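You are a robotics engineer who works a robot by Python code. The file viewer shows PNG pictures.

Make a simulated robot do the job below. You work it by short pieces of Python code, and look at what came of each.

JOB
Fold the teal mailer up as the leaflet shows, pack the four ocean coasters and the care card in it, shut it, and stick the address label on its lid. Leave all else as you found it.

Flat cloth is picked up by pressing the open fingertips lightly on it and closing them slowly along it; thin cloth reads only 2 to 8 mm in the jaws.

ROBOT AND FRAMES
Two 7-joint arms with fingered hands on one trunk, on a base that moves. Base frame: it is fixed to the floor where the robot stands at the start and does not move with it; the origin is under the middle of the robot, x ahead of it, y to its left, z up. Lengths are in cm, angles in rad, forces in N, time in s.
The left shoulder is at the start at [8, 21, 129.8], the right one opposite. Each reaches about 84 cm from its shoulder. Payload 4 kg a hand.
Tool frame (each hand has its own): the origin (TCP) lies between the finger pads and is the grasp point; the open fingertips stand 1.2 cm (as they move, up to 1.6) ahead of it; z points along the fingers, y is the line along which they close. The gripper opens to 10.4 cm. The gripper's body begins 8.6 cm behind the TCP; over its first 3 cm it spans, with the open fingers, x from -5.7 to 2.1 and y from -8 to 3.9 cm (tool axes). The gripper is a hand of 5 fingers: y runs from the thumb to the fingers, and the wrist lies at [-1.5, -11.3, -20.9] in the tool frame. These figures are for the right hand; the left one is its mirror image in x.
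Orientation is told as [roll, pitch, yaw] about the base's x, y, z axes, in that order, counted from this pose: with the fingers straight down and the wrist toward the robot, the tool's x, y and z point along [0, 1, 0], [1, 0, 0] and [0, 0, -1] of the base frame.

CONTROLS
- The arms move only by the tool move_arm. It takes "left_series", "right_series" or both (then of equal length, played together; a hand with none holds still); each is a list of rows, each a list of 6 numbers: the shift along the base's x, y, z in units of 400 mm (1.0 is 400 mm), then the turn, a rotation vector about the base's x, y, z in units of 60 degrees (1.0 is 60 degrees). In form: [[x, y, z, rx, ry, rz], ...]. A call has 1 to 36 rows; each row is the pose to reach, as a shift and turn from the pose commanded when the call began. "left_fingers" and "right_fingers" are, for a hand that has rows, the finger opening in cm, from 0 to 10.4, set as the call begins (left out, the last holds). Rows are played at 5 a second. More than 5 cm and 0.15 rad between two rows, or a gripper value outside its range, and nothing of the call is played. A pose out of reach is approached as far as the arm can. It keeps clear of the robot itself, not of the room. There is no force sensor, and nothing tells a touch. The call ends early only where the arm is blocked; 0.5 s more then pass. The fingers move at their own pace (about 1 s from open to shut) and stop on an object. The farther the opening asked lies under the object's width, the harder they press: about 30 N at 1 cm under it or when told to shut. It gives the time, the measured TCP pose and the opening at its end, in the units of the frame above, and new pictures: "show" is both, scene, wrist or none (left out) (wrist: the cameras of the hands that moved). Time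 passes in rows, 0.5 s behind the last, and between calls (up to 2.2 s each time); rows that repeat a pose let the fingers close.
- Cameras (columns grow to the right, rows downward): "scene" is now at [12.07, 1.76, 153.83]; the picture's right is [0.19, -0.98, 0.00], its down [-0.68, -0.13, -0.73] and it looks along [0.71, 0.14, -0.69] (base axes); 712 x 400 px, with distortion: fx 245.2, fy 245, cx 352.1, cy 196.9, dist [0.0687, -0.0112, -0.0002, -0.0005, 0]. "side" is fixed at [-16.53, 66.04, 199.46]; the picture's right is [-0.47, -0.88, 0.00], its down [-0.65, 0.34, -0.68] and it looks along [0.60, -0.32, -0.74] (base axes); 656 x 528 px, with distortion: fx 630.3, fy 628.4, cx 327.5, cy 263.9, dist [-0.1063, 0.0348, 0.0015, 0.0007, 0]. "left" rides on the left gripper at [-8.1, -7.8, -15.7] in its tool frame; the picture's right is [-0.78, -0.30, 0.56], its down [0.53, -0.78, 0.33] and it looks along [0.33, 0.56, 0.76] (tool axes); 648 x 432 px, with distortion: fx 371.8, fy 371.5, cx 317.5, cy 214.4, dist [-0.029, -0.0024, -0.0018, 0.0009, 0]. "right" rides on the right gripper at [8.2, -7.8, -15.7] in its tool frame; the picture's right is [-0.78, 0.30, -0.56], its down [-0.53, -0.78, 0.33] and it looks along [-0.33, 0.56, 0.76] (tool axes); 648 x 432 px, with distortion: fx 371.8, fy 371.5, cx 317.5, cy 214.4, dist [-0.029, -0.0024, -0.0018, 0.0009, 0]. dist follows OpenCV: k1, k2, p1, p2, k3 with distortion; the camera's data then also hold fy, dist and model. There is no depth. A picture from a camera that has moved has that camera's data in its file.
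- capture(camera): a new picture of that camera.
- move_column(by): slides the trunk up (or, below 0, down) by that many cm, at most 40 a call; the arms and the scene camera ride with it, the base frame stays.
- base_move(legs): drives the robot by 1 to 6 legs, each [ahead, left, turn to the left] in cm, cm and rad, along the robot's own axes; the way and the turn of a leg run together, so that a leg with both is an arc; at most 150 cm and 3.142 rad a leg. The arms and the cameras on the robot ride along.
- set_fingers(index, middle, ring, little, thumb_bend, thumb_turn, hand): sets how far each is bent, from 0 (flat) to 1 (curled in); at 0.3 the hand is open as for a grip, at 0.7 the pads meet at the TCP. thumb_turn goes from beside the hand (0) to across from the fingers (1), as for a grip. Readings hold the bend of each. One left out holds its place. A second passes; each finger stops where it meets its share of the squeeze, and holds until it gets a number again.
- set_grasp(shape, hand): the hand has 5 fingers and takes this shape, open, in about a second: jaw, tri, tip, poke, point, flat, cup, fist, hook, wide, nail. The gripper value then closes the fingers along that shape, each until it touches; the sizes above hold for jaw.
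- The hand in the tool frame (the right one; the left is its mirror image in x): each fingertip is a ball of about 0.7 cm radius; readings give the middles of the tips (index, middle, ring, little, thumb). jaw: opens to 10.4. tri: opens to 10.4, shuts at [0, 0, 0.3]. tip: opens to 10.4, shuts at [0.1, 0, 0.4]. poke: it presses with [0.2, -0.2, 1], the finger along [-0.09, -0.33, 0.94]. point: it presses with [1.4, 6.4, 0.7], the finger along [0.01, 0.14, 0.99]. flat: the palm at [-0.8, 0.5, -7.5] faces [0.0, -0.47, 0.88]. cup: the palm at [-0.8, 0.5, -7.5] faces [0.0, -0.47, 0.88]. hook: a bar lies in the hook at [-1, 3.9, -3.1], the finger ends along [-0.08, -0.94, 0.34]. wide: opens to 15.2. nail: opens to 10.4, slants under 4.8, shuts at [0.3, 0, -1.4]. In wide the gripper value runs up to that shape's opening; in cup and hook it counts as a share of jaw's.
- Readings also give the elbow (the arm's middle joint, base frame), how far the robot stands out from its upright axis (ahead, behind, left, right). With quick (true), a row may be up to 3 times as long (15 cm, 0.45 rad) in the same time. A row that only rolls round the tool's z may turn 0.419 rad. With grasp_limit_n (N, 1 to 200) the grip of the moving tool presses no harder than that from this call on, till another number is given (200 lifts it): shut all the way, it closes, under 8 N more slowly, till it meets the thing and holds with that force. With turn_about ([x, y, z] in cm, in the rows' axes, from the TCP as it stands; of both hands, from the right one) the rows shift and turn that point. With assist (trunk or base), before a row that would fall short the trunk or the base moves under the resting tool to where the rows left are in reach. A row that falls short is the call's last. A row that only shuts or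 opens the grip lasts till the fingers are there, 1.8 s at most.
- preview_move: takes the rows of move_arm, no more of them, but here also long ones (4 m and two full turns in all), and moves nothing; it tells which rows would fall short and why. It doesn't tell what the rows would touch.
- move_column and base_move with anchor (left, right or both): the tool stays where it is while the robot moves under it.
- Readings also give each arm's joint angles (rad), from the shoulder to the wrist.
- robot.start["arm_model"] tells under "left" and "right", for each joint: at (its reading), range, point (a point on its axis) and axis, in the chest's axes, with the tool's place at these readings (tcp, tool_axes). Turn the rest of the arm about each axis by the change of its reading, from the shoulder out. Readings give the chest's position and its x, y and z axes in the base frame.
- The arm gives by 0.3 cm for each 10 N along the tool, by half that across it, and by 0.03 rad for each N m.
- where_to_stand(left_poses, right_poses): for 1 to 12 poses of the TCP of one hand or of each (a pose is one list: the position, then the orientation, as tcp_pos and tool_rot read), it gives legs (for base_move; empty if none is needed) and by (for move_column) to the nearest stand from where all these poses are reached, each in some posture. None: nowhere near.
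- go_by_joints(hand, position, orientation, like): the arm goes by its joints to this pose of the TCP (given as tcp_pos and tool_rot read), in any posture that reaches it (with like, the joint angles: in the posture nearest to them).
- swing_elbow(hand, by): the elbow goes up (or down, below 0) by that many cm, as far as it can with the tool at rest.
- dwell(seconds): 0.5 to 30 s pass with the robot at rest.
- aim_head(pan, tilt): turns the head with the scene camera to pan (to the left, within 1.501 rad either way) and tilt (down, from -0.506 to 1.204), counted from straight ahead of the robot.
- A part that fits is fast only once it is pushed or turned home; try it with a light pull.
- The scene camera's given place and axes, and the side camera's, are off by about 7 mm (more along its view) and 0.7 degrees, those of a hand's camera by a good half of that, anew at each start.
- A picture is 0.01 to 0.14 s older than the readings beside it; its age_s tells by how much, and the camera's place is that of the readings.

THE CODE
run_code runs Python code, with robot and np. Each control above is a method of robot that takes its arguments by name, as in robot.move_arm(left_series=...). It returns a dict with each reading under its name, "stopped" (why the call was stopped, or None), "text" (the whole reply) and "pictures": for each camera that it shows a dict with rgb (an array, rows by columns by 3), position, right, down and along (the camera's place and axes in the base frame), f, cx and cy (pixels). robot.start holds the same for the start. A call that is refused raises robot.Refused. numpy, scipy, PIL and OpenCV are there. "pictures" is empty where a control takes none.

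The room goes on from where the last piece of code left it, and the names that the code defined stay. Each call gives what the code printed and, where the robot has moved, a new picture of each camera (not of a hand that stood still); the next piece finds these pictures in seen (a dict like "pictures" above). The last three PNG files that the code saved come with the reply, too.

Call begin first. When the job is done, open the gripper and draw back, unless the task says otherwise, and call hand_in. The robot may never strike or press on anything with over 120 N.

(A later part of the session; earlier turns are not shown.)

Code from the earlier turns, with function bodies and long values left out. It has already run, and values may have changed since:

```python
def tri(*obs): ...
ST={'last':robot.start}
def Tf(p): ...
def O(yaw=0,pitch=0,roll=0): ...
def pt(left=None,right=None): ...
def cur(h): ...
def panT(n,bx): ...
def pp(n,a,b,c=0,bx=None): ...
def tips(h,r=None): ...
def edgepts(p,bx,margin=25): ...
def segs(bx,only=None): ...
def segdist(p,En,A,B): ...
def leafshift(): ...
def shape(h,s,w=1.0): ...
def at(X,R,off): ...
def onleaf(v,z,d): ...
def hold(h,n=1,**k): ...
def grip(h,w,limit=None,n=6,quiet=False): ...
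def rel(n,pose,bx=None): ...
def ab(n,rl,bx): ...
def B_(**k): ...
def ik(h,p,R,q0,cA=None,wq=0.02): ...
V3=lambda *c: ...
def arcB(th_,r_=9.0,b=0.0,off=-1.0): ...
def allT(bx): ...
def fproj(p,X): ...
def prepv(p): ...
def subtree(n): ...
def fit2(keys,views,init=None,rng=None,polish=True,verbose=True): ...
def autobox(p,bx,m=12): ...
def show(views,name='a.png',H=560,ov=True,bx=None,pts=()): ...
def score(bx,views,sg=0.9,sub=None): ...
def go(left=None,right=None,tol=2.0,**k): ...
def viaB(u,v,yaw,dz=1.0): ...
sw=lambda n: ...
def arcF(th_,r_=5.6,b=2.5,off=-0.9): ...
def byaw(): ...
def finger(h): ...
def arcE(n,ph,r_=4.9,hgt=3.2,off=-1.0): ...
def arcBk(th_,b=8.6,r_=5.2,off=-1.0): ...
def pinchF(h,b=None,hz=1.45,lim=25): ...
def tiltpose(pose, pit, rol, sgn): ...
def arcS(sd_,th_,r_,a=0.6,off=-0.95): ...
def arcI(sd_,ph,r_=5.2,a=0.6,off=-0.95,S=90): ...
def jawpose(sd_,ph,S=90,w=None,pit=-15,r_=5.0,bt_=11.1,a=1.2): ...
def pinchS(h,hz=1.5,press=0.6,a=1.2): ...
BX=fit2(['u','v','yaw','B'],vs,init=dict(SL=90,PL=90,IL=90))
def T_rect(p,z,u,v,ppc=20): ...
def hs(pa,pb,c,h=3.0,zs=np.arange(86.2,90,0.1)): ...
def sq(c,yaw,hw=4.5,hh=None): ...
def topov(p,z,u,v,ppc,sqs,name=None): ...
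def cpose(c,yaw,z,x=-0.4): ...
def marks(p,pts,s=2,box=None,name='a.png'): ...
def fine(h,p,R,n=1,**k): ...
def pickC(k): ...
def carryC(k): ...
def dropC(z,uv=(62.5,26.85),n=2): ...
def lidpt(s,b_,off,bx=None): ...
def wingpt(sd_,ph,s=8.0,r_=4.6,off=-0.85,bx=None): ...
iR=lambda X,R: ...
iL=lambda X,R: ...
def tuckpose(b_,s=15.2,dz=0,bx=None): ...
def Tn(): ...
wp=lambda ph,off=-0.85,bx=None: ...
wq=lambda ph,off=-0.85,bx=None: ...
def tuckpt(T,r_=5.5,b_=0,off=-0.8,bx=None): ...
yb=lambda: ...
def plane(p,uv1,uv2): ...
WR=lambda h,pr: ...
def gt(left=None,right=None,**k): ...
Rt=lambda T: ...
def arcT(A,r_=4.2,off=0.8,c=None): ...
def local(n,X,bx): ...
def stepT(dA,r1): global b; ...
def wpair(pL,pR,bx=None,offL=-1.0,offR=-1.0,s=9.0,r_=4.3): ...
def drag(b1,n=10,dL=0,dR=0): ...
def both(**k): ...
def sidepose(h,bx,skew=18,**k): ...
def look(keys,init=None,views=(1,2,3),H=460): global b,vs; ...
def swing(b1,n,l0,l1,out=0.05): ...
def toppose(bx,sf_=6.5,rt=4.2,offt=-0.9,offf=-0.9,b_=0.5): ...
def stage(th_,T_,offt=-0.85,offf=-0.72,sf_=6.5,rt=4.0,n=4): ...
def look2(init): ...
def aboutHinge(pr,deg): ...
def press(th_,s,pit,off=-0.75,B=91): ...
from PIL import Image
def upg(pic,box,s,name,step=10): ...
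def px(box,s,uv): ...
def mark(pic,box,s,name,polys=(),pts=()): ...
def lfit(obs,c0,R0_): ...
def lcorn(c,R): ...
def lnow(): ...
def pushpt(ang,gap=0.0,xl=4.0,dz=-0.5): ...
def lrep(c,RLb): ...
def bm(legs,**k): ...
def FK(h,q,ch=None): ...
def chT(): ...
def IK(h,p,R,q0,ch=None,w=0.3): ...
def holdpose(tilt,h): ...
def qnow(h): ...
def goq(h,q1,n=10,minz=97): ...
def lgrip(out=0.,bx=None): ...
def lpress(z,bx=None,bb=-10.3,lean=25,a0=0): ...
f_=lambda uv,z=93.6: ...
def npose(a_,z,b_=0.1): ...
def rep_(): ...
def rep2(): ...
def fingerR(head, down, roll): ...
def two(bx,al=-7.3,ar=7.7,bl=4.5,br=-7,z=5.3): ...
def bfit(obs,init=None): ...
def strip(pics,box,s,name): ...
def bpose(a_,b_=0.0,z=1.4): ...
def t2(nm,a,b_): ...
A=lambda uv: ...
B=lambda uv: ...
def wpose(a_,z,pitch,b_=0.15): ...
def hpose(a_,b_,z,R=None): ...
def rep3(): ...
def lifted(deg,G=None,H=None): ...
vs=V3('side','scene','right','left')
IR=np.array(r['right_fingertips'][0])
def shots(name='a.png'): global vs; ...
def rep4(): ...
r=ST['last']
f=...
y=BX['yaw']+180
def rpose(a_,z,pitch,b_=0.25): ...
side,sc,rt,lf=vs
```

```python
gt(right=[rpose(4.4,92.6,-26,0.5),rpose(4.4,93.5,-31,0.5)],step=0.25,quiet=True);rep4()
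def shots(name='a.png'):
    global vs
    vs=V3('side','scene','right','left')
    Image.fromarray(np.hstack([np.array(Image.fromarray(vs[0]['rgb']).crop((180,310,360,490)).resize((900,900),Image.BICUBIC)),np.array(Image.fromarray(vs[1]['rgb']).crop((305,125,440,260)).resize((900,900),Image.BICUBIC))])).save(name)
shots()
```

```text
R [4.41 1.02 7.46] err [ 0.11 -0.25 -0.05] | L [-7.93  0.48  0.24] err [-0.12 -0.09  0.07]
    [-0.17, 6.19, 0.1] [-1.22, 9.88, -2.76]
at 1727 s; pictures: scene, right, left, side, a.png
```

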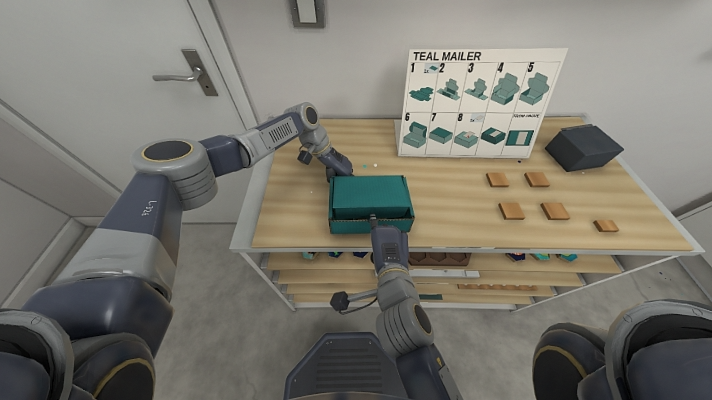

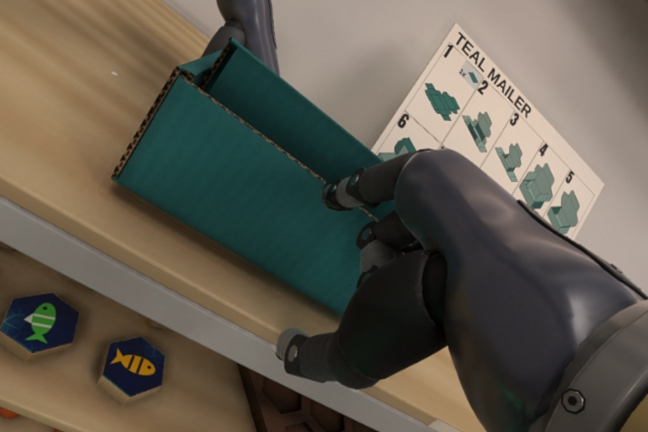

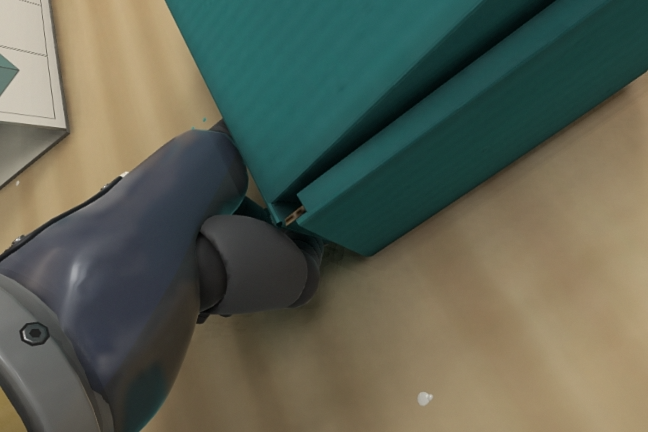

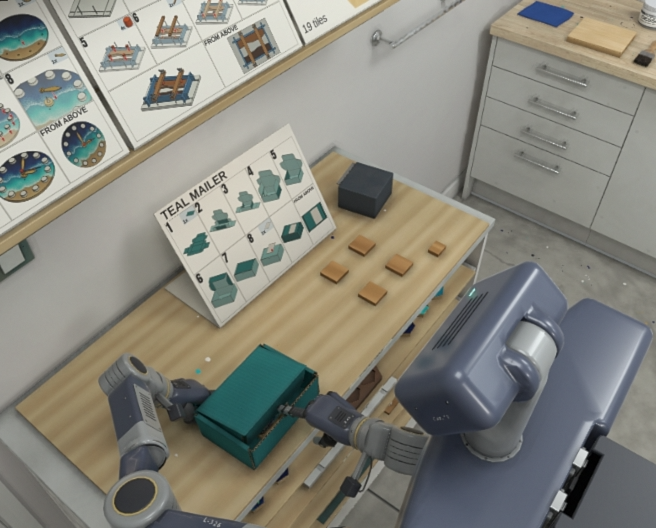

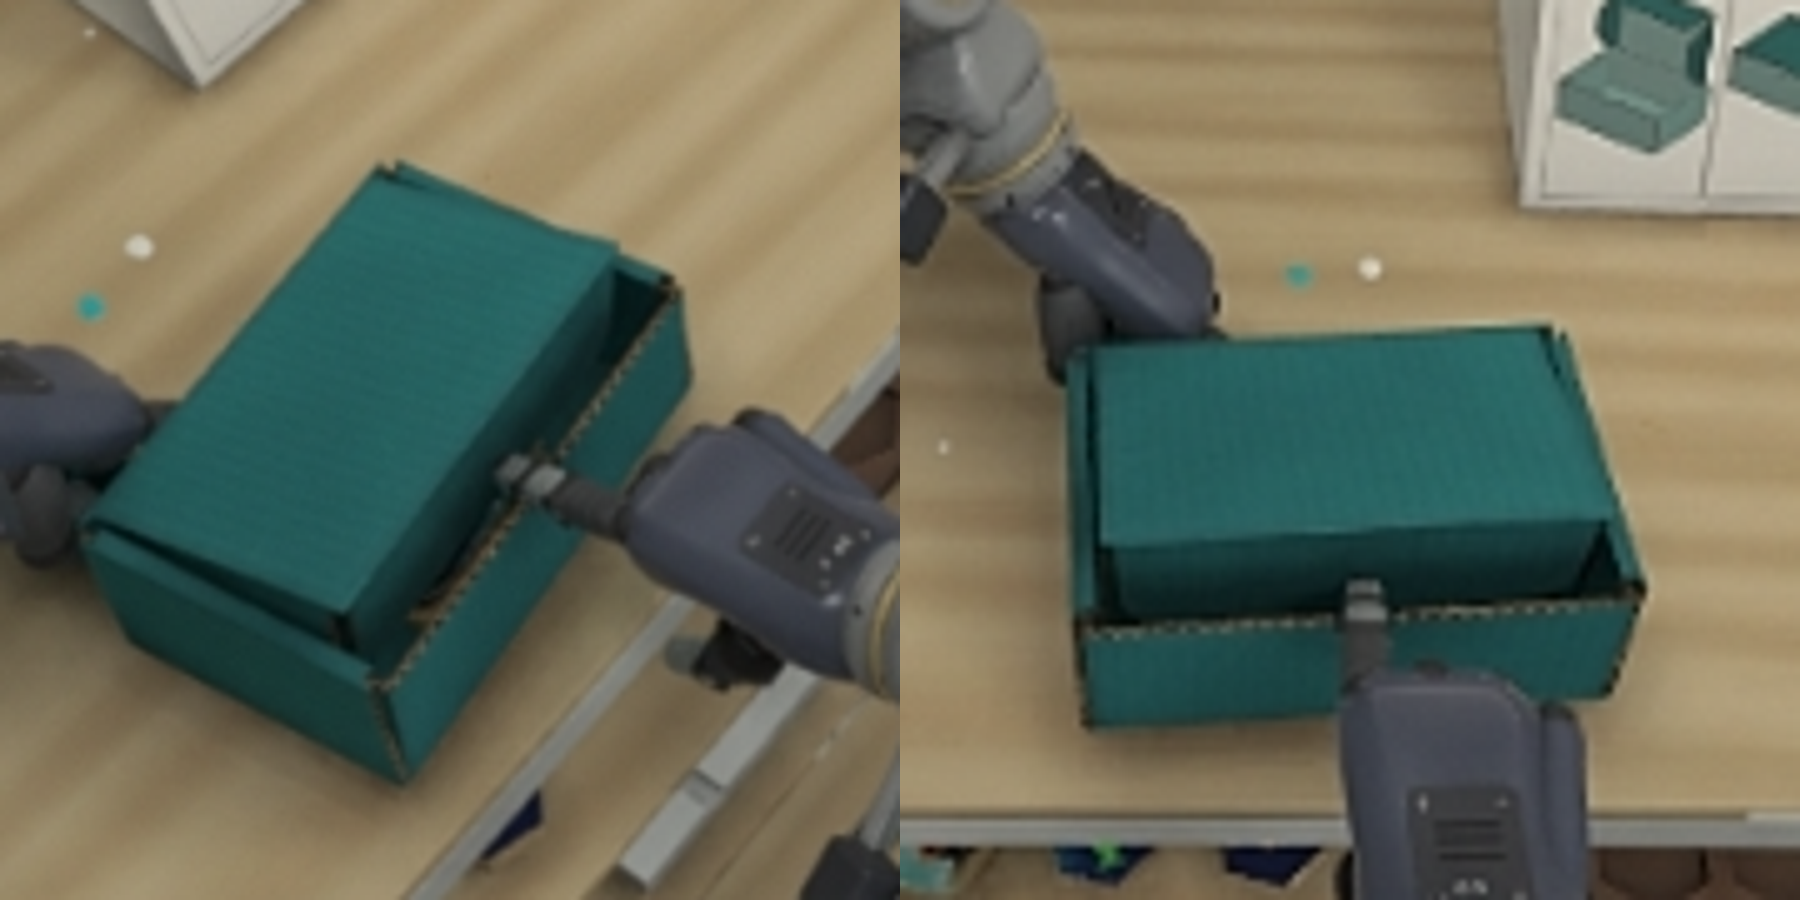

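```python
side,sc,rt,lf=vs
S=lambda uv:px((180,310),5,uv);C=lambda uv:px((305,125),900/135,(uv[0]-900,uv[1]))
def t3(nm,*o):
    X,e=tri(*o);print(nm,Tf(X).round(2),e);return Tf(X)
t3('FLb',(side,S((400,787))),(sc,C((1083,728))),(rt,(111,178)))
t3('FLt',(side,S((370,680))),(sc,C((1077,620))),(rt,(177,66)))
t3('RLb',(side,S((128,640))),(lf,(368,255)))
t3('RLt',(side,S((85,542))),(lf,(298,220)))
t3('lid FL',(side,S((345,615))),(sc,C((1100,545))),(rt,(231,37)))
t3('lid FR',(side,S((618,243))),(sc,C((1615,520))))
print(tips('right')[0])
```

```text
FLb [55.27 32.69 88.26] [0.43, 0.29, 0.55]
FLt [56.26 32.57 94.96] [0.72, 0.26, 0.82]
RLb [69.75 32.82 83.97] [0.03, 0.03]
RLt [70.21 32.99 91.95] [0.14, 0.14]
lid FL [57.97 31.68 97.16] [0.52, 0.31, 0.57]
lid FR [59.87 12.81 96.82] [0.39, 0.39]
[58.08 21.87 93.81]
at 1727 s; pictures: none, as the robot has not moved
```

```python
Image.fromarray(side['rgb']).crop((240,365,320,455)).resize((1120,1260),Image.BICUBIC).save('b.png')
gt(right=[rpose(4.9,92.9,-31,0.8),rpose(5.3,92.1,-31,0.8)],step=0.25,quiet=True);rep4();shots()
```

```text
R [5.74 0.87 5.53] err [ 0.14 -0.2  -0.05] | L [-7.67  0.71  0.37] err [0.28 0.3  0.38]
    [0.36, 5.58, 0.33] [-0.99, 9.76, -2.55]
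at 1729 s; pictures: scene, right, left, side, b.png, a.png
```

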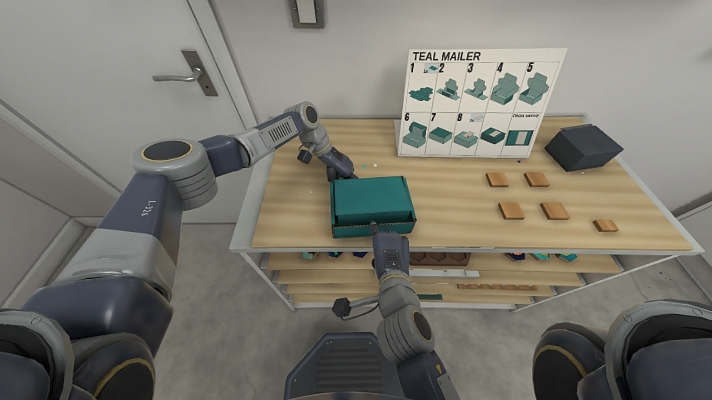

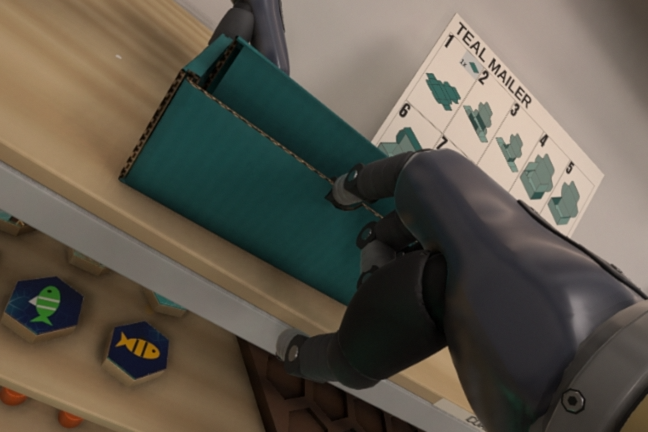

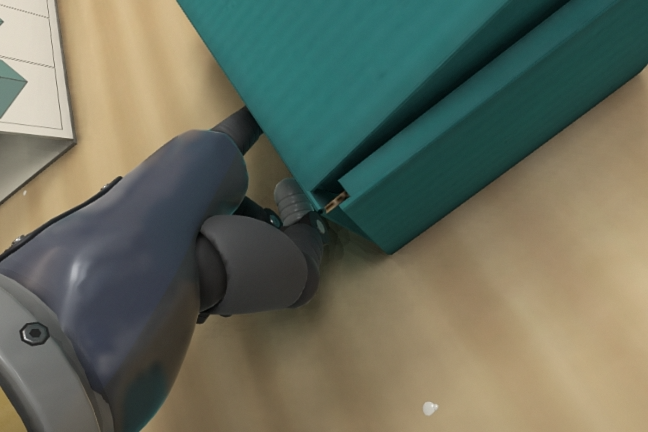

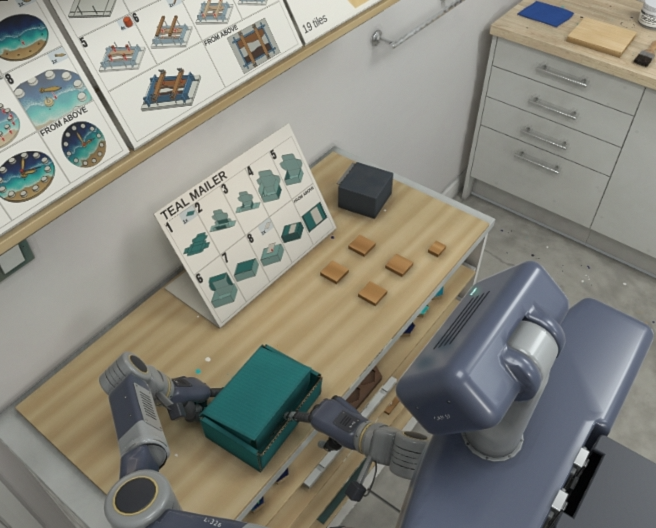

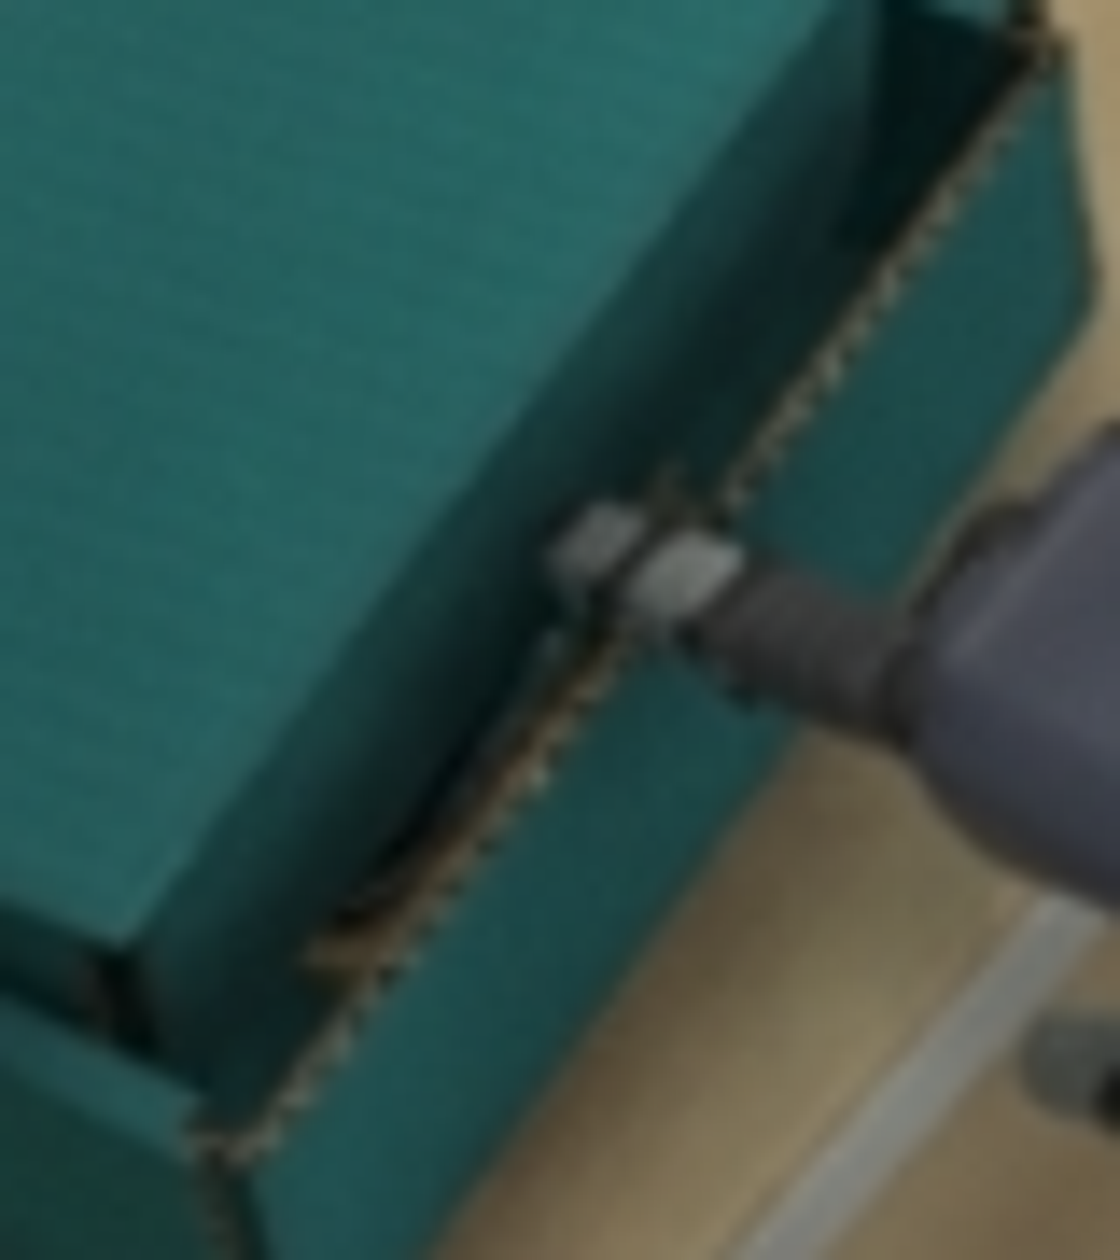

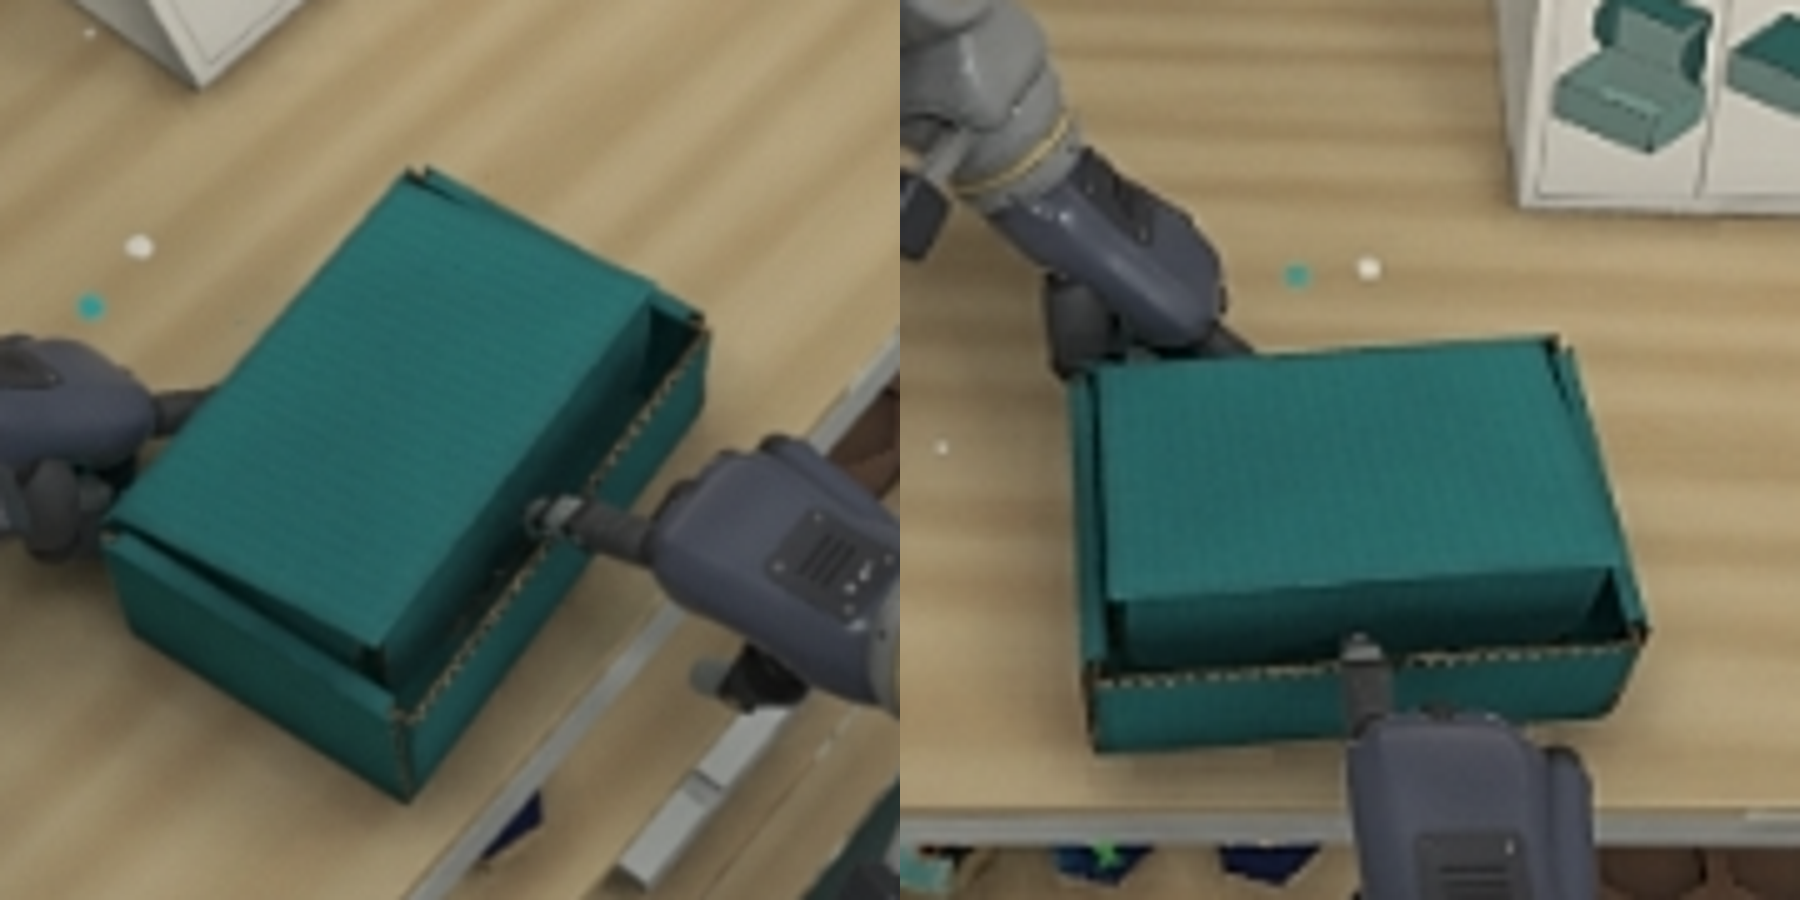

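```python
side,sc,rt,lf=vs
f=bfit([(side,'FLb',S((408,803))),(side,'RLb',S((132,630))),(sc,'FLb',C((1095,753))),(sc,'FRb',C((1612,718))),(rt,'FLb',(118,179)),(rt,'FLt',(181,69)),(lf,'RLb',(390,254))])
BX.update(f);rep4()
for nm,o in(('lid FL',((side,S((380,648))),(sc,C((1110,600))),(rt,(237,35)))),):
    X=t3(nm,*o);print(local('base',X,BX))
pl,Rl=cur('left')
gt(left=[(pl+[0.8,0,2],Rl),(pl+[1.5,3,13],Rl)],quiet=True)
y=BX['yaw']+180
RH=O(-50+y,0,0)
way=[hpose(-2,-15,102,O(-75,0)),hpose(8,-12,100,O(-55,0)),hpose(7.5,-5.5,96.5)]
print(pt(left=way)['text'][:100])
gt(left=way,quiet=True);rep4();shots()
```

```text
box [  62.83   22.47 -175.61] res [0.32 0.23 0.24 0.33 0.24 0.37 0.41]
R [ 6.1  -0.    5.53] err [ 0.13 -0.2  -0.05] | L [-7.3   0.71  0.37] err [0.3  0.28 0.38]
    [0.36, 5.58, 0.33] [-0.99, 9.76, -2.55]
lid FL [56.47 31.22 96.2 ] [0.17, 0.13, 0.2]
[ 5.67 -9.21  9.85]
every row is in reach
left fingertips at the last pose, as now bent (base frame): [[37.7, 48.3, 96.5], [28.8, 53.9, 99.7], [29.1, 55.4, 100.3], [29.5, 56.5, 100.7], [31.5, 50.6, 97.3]]
every row is in reach
left fingertips at the last pose, as now bent (base frame): [[37.7, 48.3, 96.5
R [5.54 0.09 5.96] err [ 0.04 -0.27 -0.16] | L [ 7.79 -5.14 10.09] err [ 0.31  0.35 -0.19]
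    [0.24, 6.26, 0.11] [-1.19, 9.62, -2.56]
at 1735 s; pictures: scene, right, left, side, a.png
```

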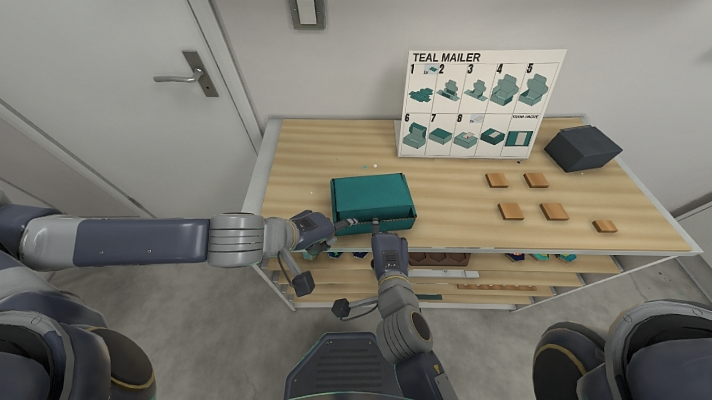

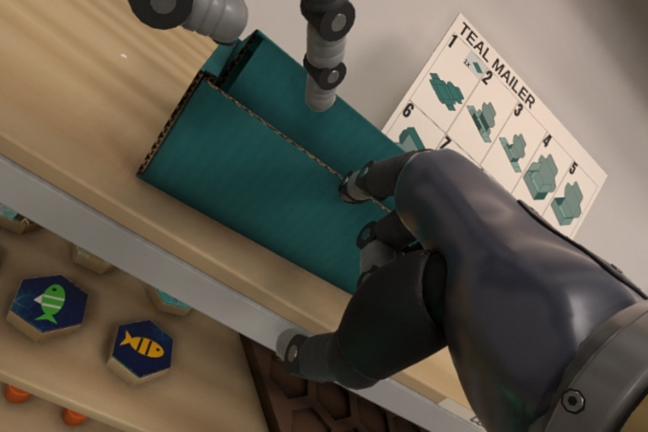

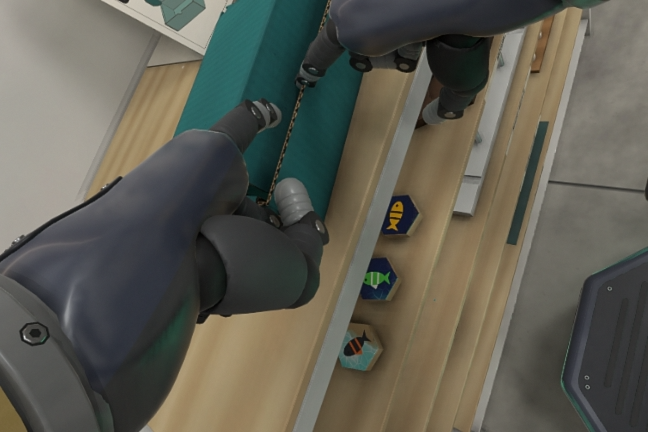

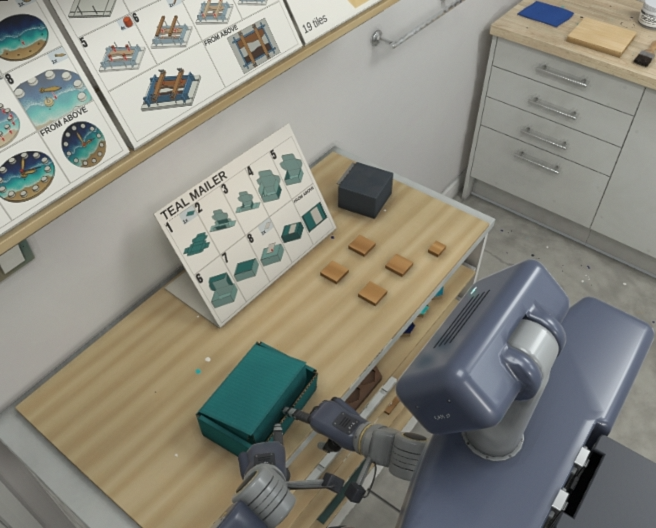

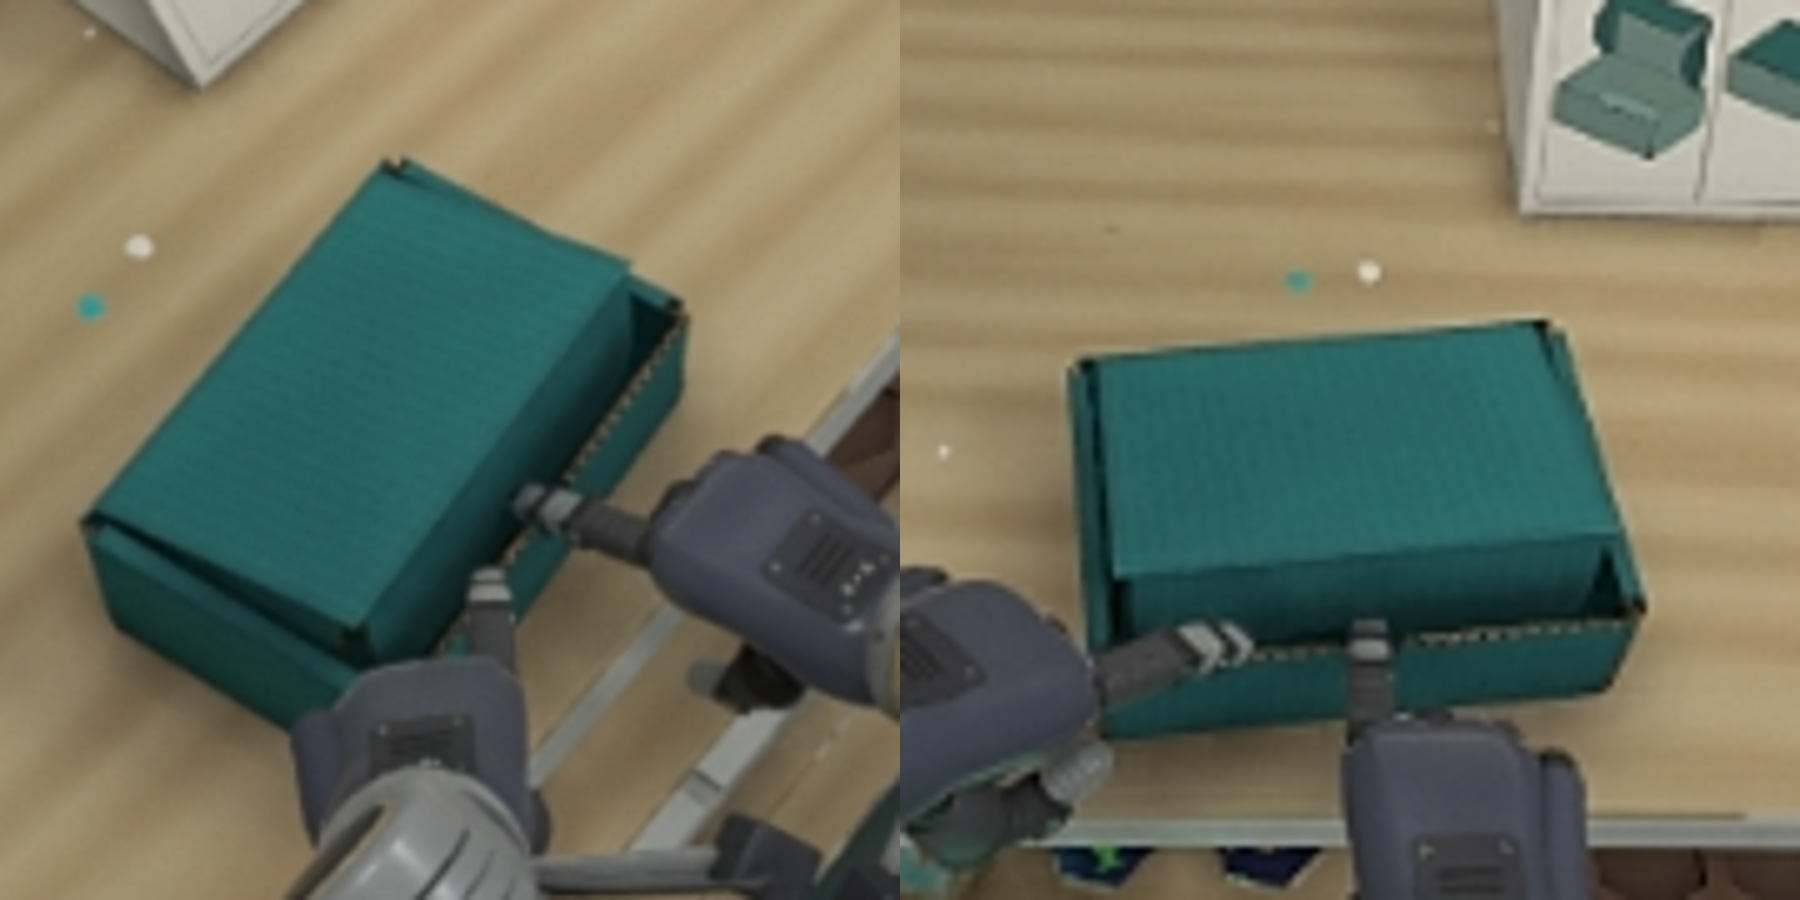

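```python
side,sc,rt,lf=vs
f=bfit([(side,'RLb',S((117,628))),(side,'RRt',S((405,158))),(sc,'FRb',C((1605,692))),(sc,'FRt',C((1645,603))),(rt,'FLb',(137,175)),(rt,'FLt',(199,69))])
BX.update(f);y=BX['yaw']+180;rep4()
RH=O(-52+y,2,0)
gt(left=[hpose(6.9,-4.6,95),hpose(6.1,-4.2,93.3),hpose(6.2,-4.2,92.7)],step=0.3,quiet=True);rep4();shots('b.png')
b0=0.25
gt(right=[rpose(5.4,92.3,-31,b0),rpose(4.5,92.9,-33,b0),rpose(4.2,94.2,-38,b0),rpose(4.0,95.4,-42,b0)],step=0.3,quiet=True);rep4();shots()
```

```text
box [  63.77   22.45 -174.57] res [0.11 0.17 0.23 0.1  0.17 0.26]
R [ 6.48 -0.12  5.96] err [ 0.03 -0.27 -0.16] | L [ 8.63 -5.39 10.09] err [ 0.31  0.35 -0.19]
    [0.24, 6.26, 0.11] [-1.19, 9.62, -2.56]
R [ 6.47 -0.14  5.92] err [ 0.03 -0.29 -0.19] | L [ 6.17 -4.17  6.71] err [ 0.33 -0.16 -0.07]
    [0.24, 6.26, 0.11] [-0.96, 9.97, -2.83]
R [4.23 0.33 8.98] err [ 0.01 -0.34 -0.08] | L [ 6.38 -4.26  6.53] err [ 0.13 -0.11  0.07]
    [0.21, 5.76, 0.16] [-1.27, 9.61, -2.51]
at 1743 s; pictures: scene, right, left, side, b.png, a.png
```

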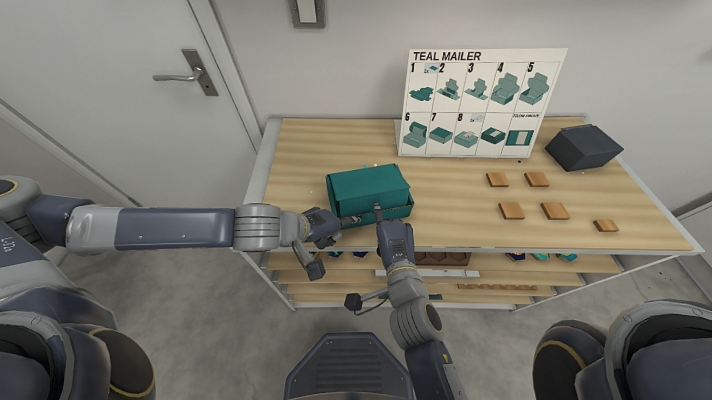

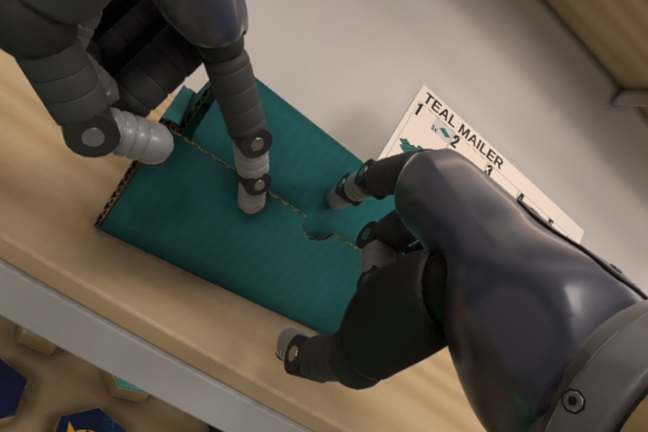

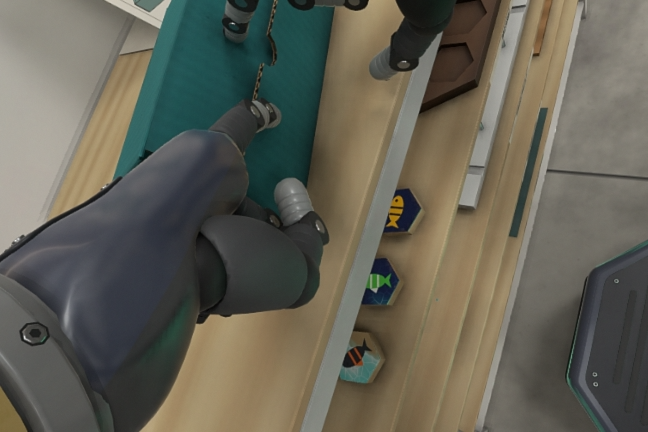

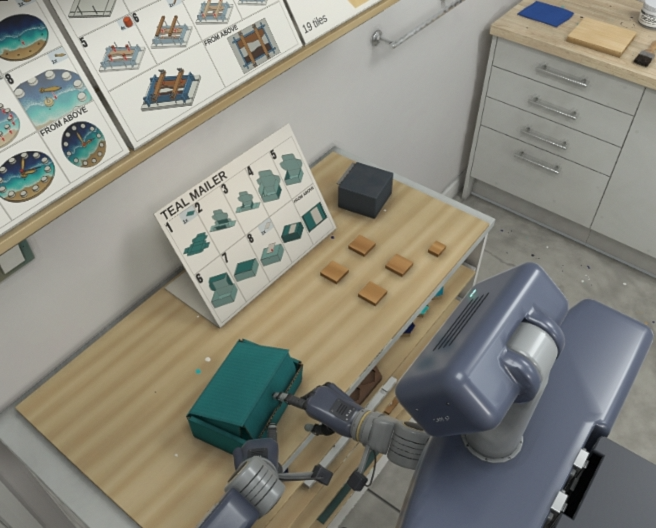

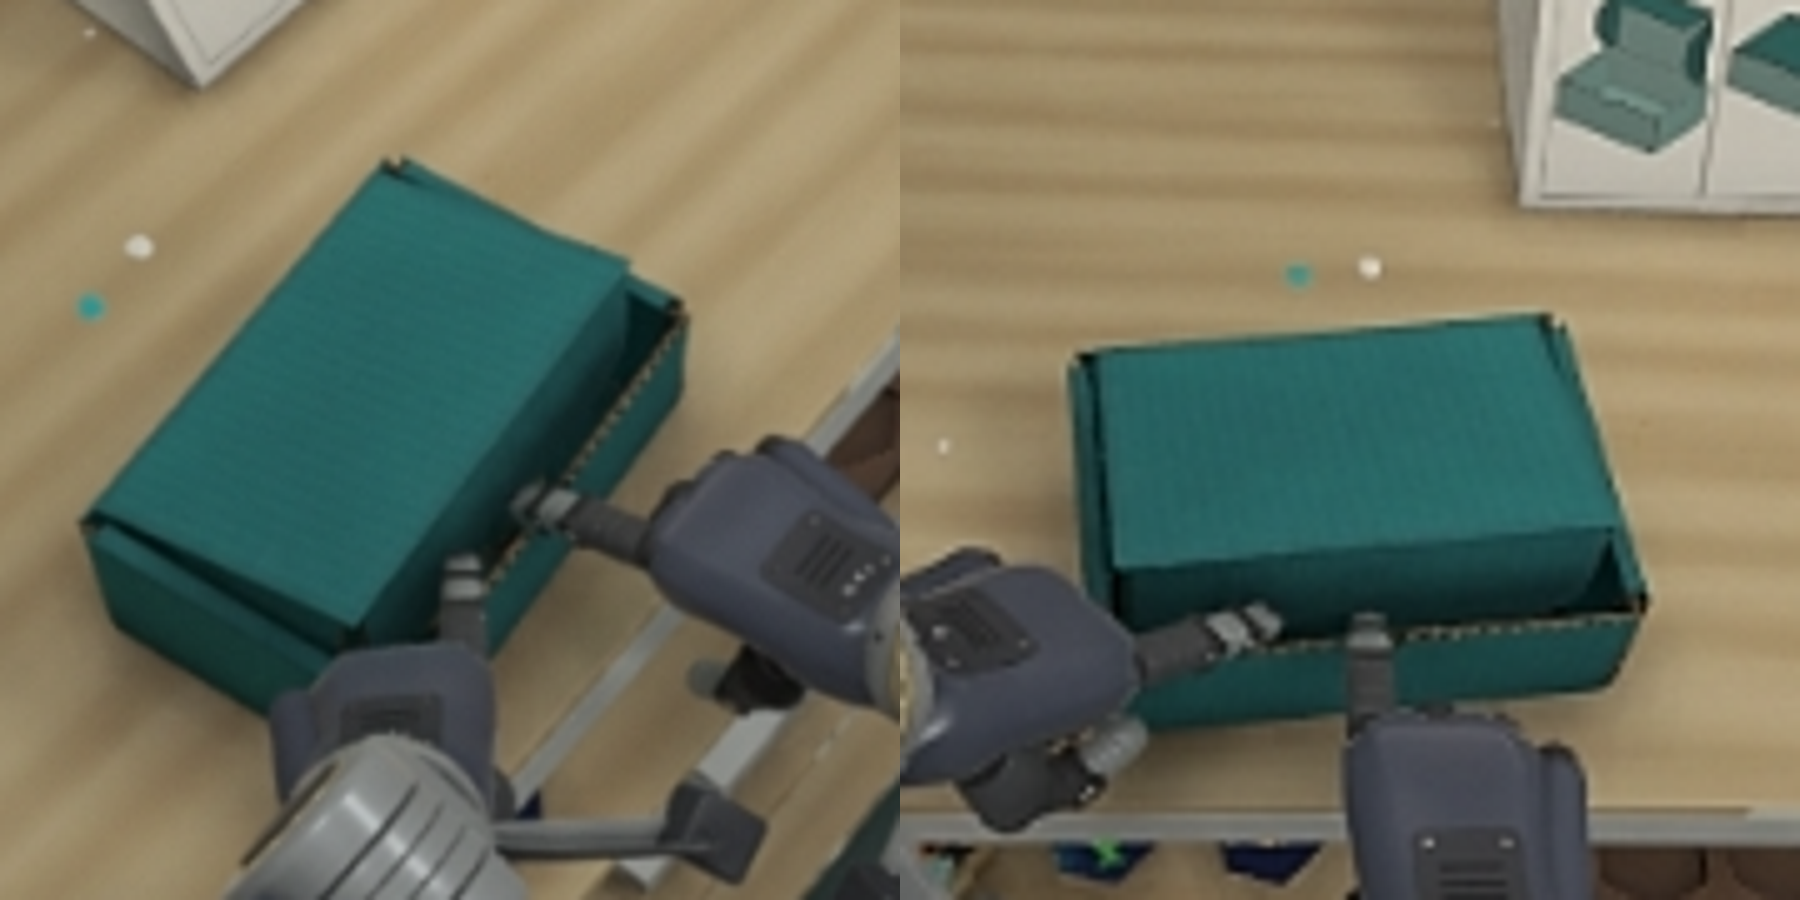

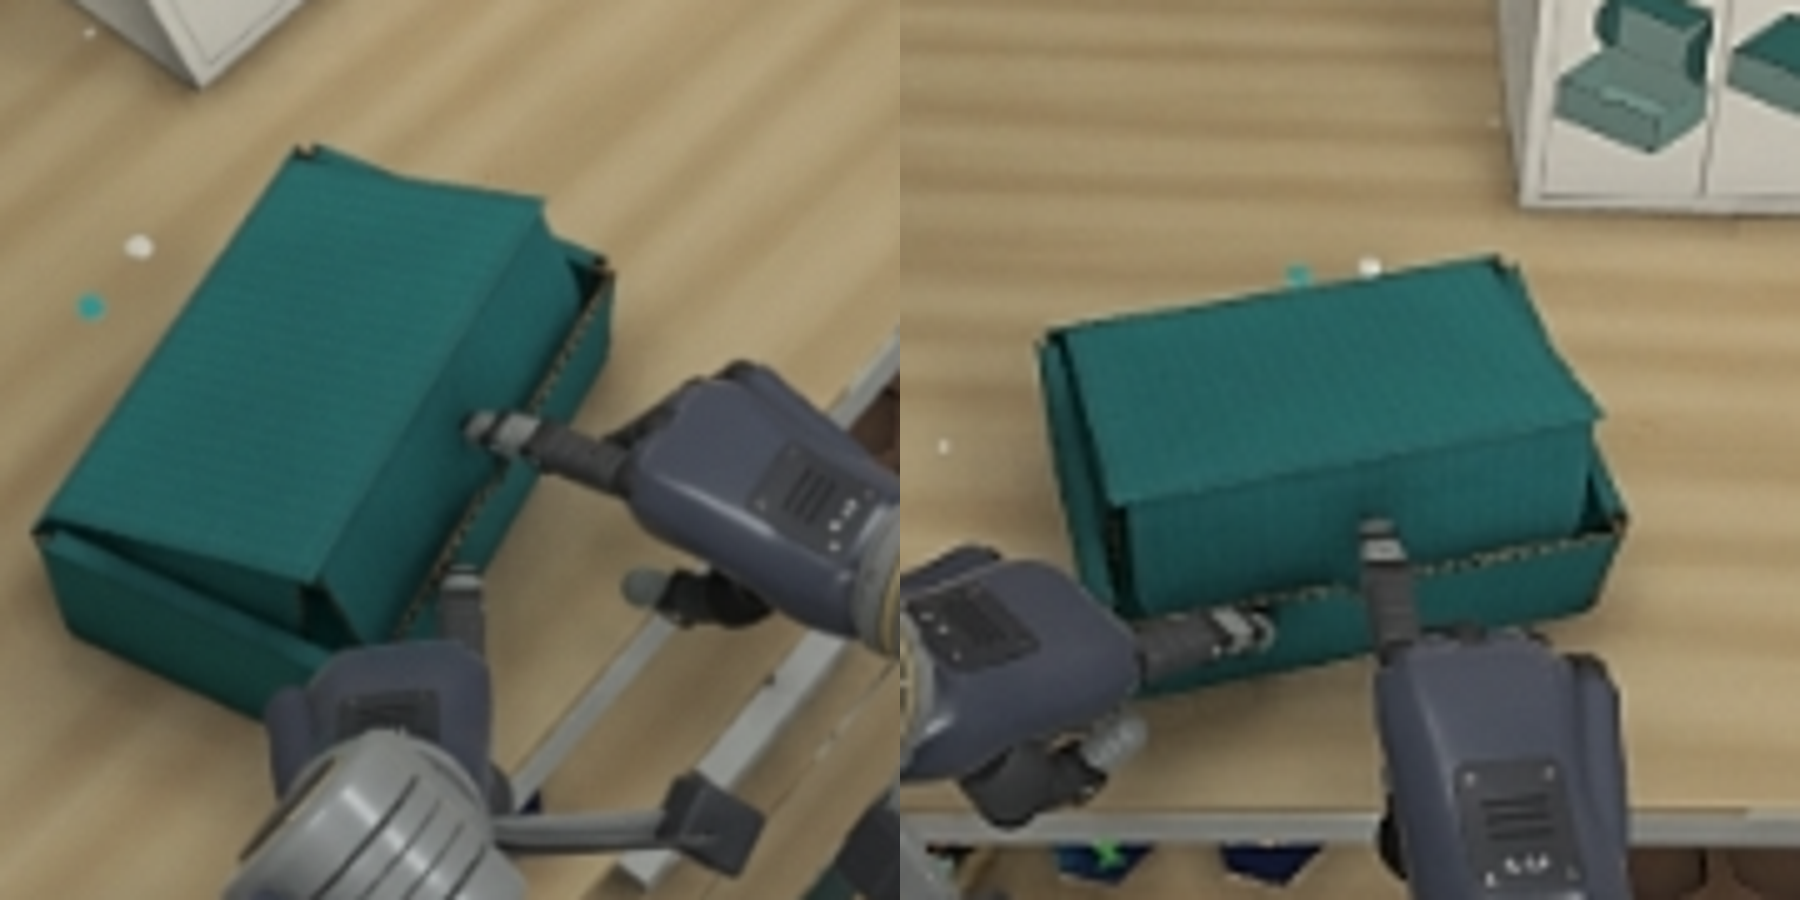

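```python
pl,Rl=cur('left');pr,Rr=cur('right');fw=panT('base',BX)[0][:,0]
gt(right=[(pr+1.2*fw+[0,0,0.2],Rr),(pr+4*fw+[0,0,1],Rr)],step=0.4,quiet=True)
gt(left=[(pl+2*fw+[0,2,1],Rl),hpose(6,-18,99,O(-65,0))],quiet=True)
vs=V3('side','scene','right','left')
BX.update(u=66.5,v=23.5,yaw=-167,lid=70,B=85,T=75,F=84)
b=fit2(['u','v','yaw','B','lid','T','F'],vs)
show(vs[:3],bx=b,H=460)
```

```text
{'u': 66.07, 'v': 23.34, 'yaw': -167.91, 'B': 83.81, 'lid': 71.06, 'T': 80.58, 'F': 89.56} score 337
side box (173, 327, 312, 475) scale 3.11 x0 0
scene box (313, 151, 424, 243) scale 5.00 x0 436
right box (0, 0, 648, 432) scale 1.06 x0 995
at 1749 s; pictures: scene, right, left, side, a.png
```

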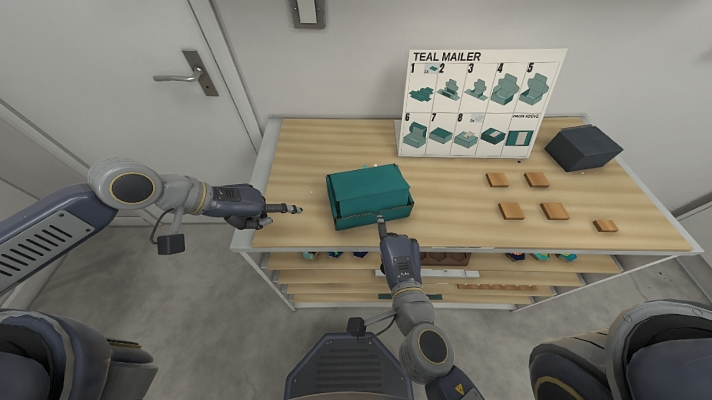

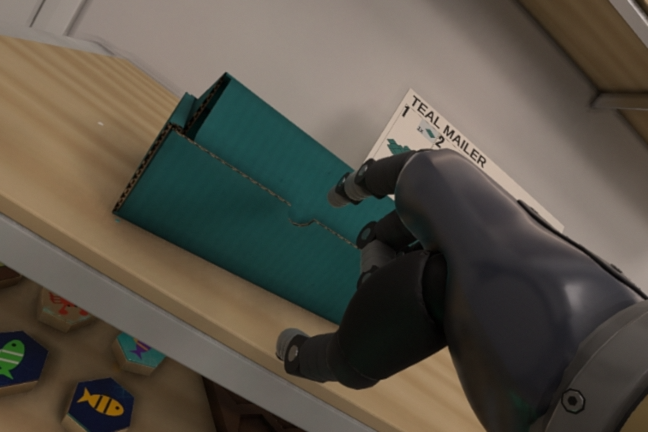

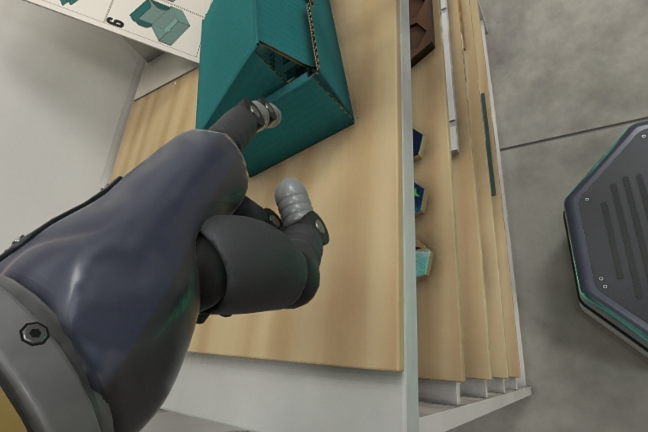

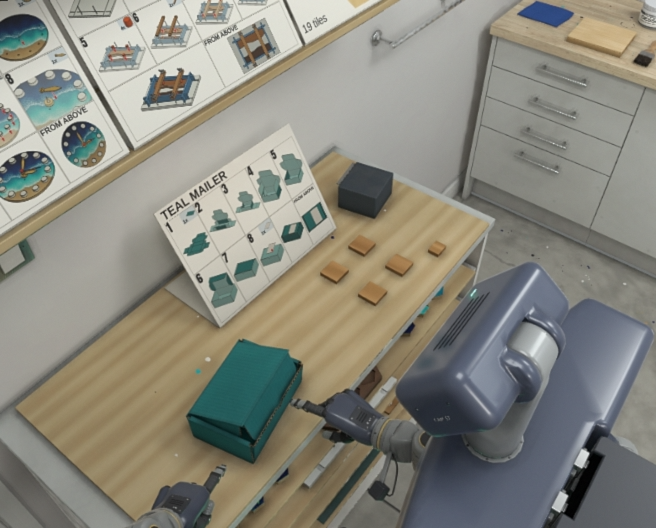

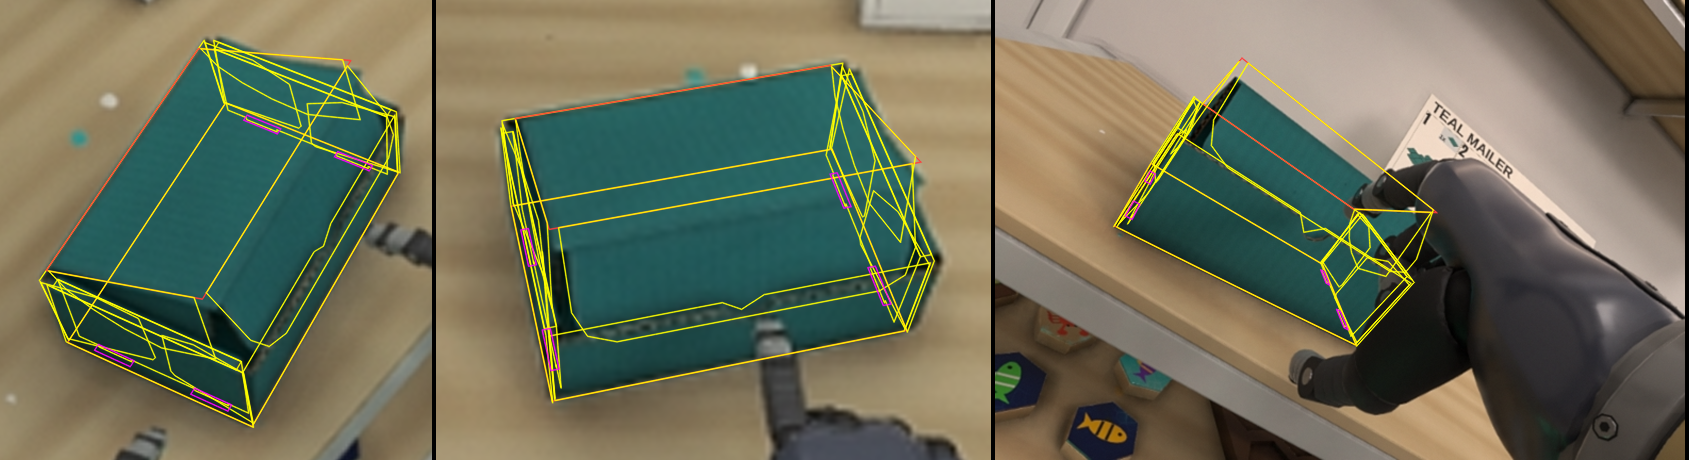

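```python
def gam(a,g=0.55): return (255*(a/255.)**g).astype(np.uint8)
lf=vs[3]
Image.fromarray(gam(lf['rgb'])).crop((235,20,335,105)).resize((1400,1190),Image.BICUBIC).save('a.png')
print(local('base',Tf(lf['position']),b))
```

```text
[ 16.85 -34.04  25.8 ]
at 1749 s; pictures: a.png
```

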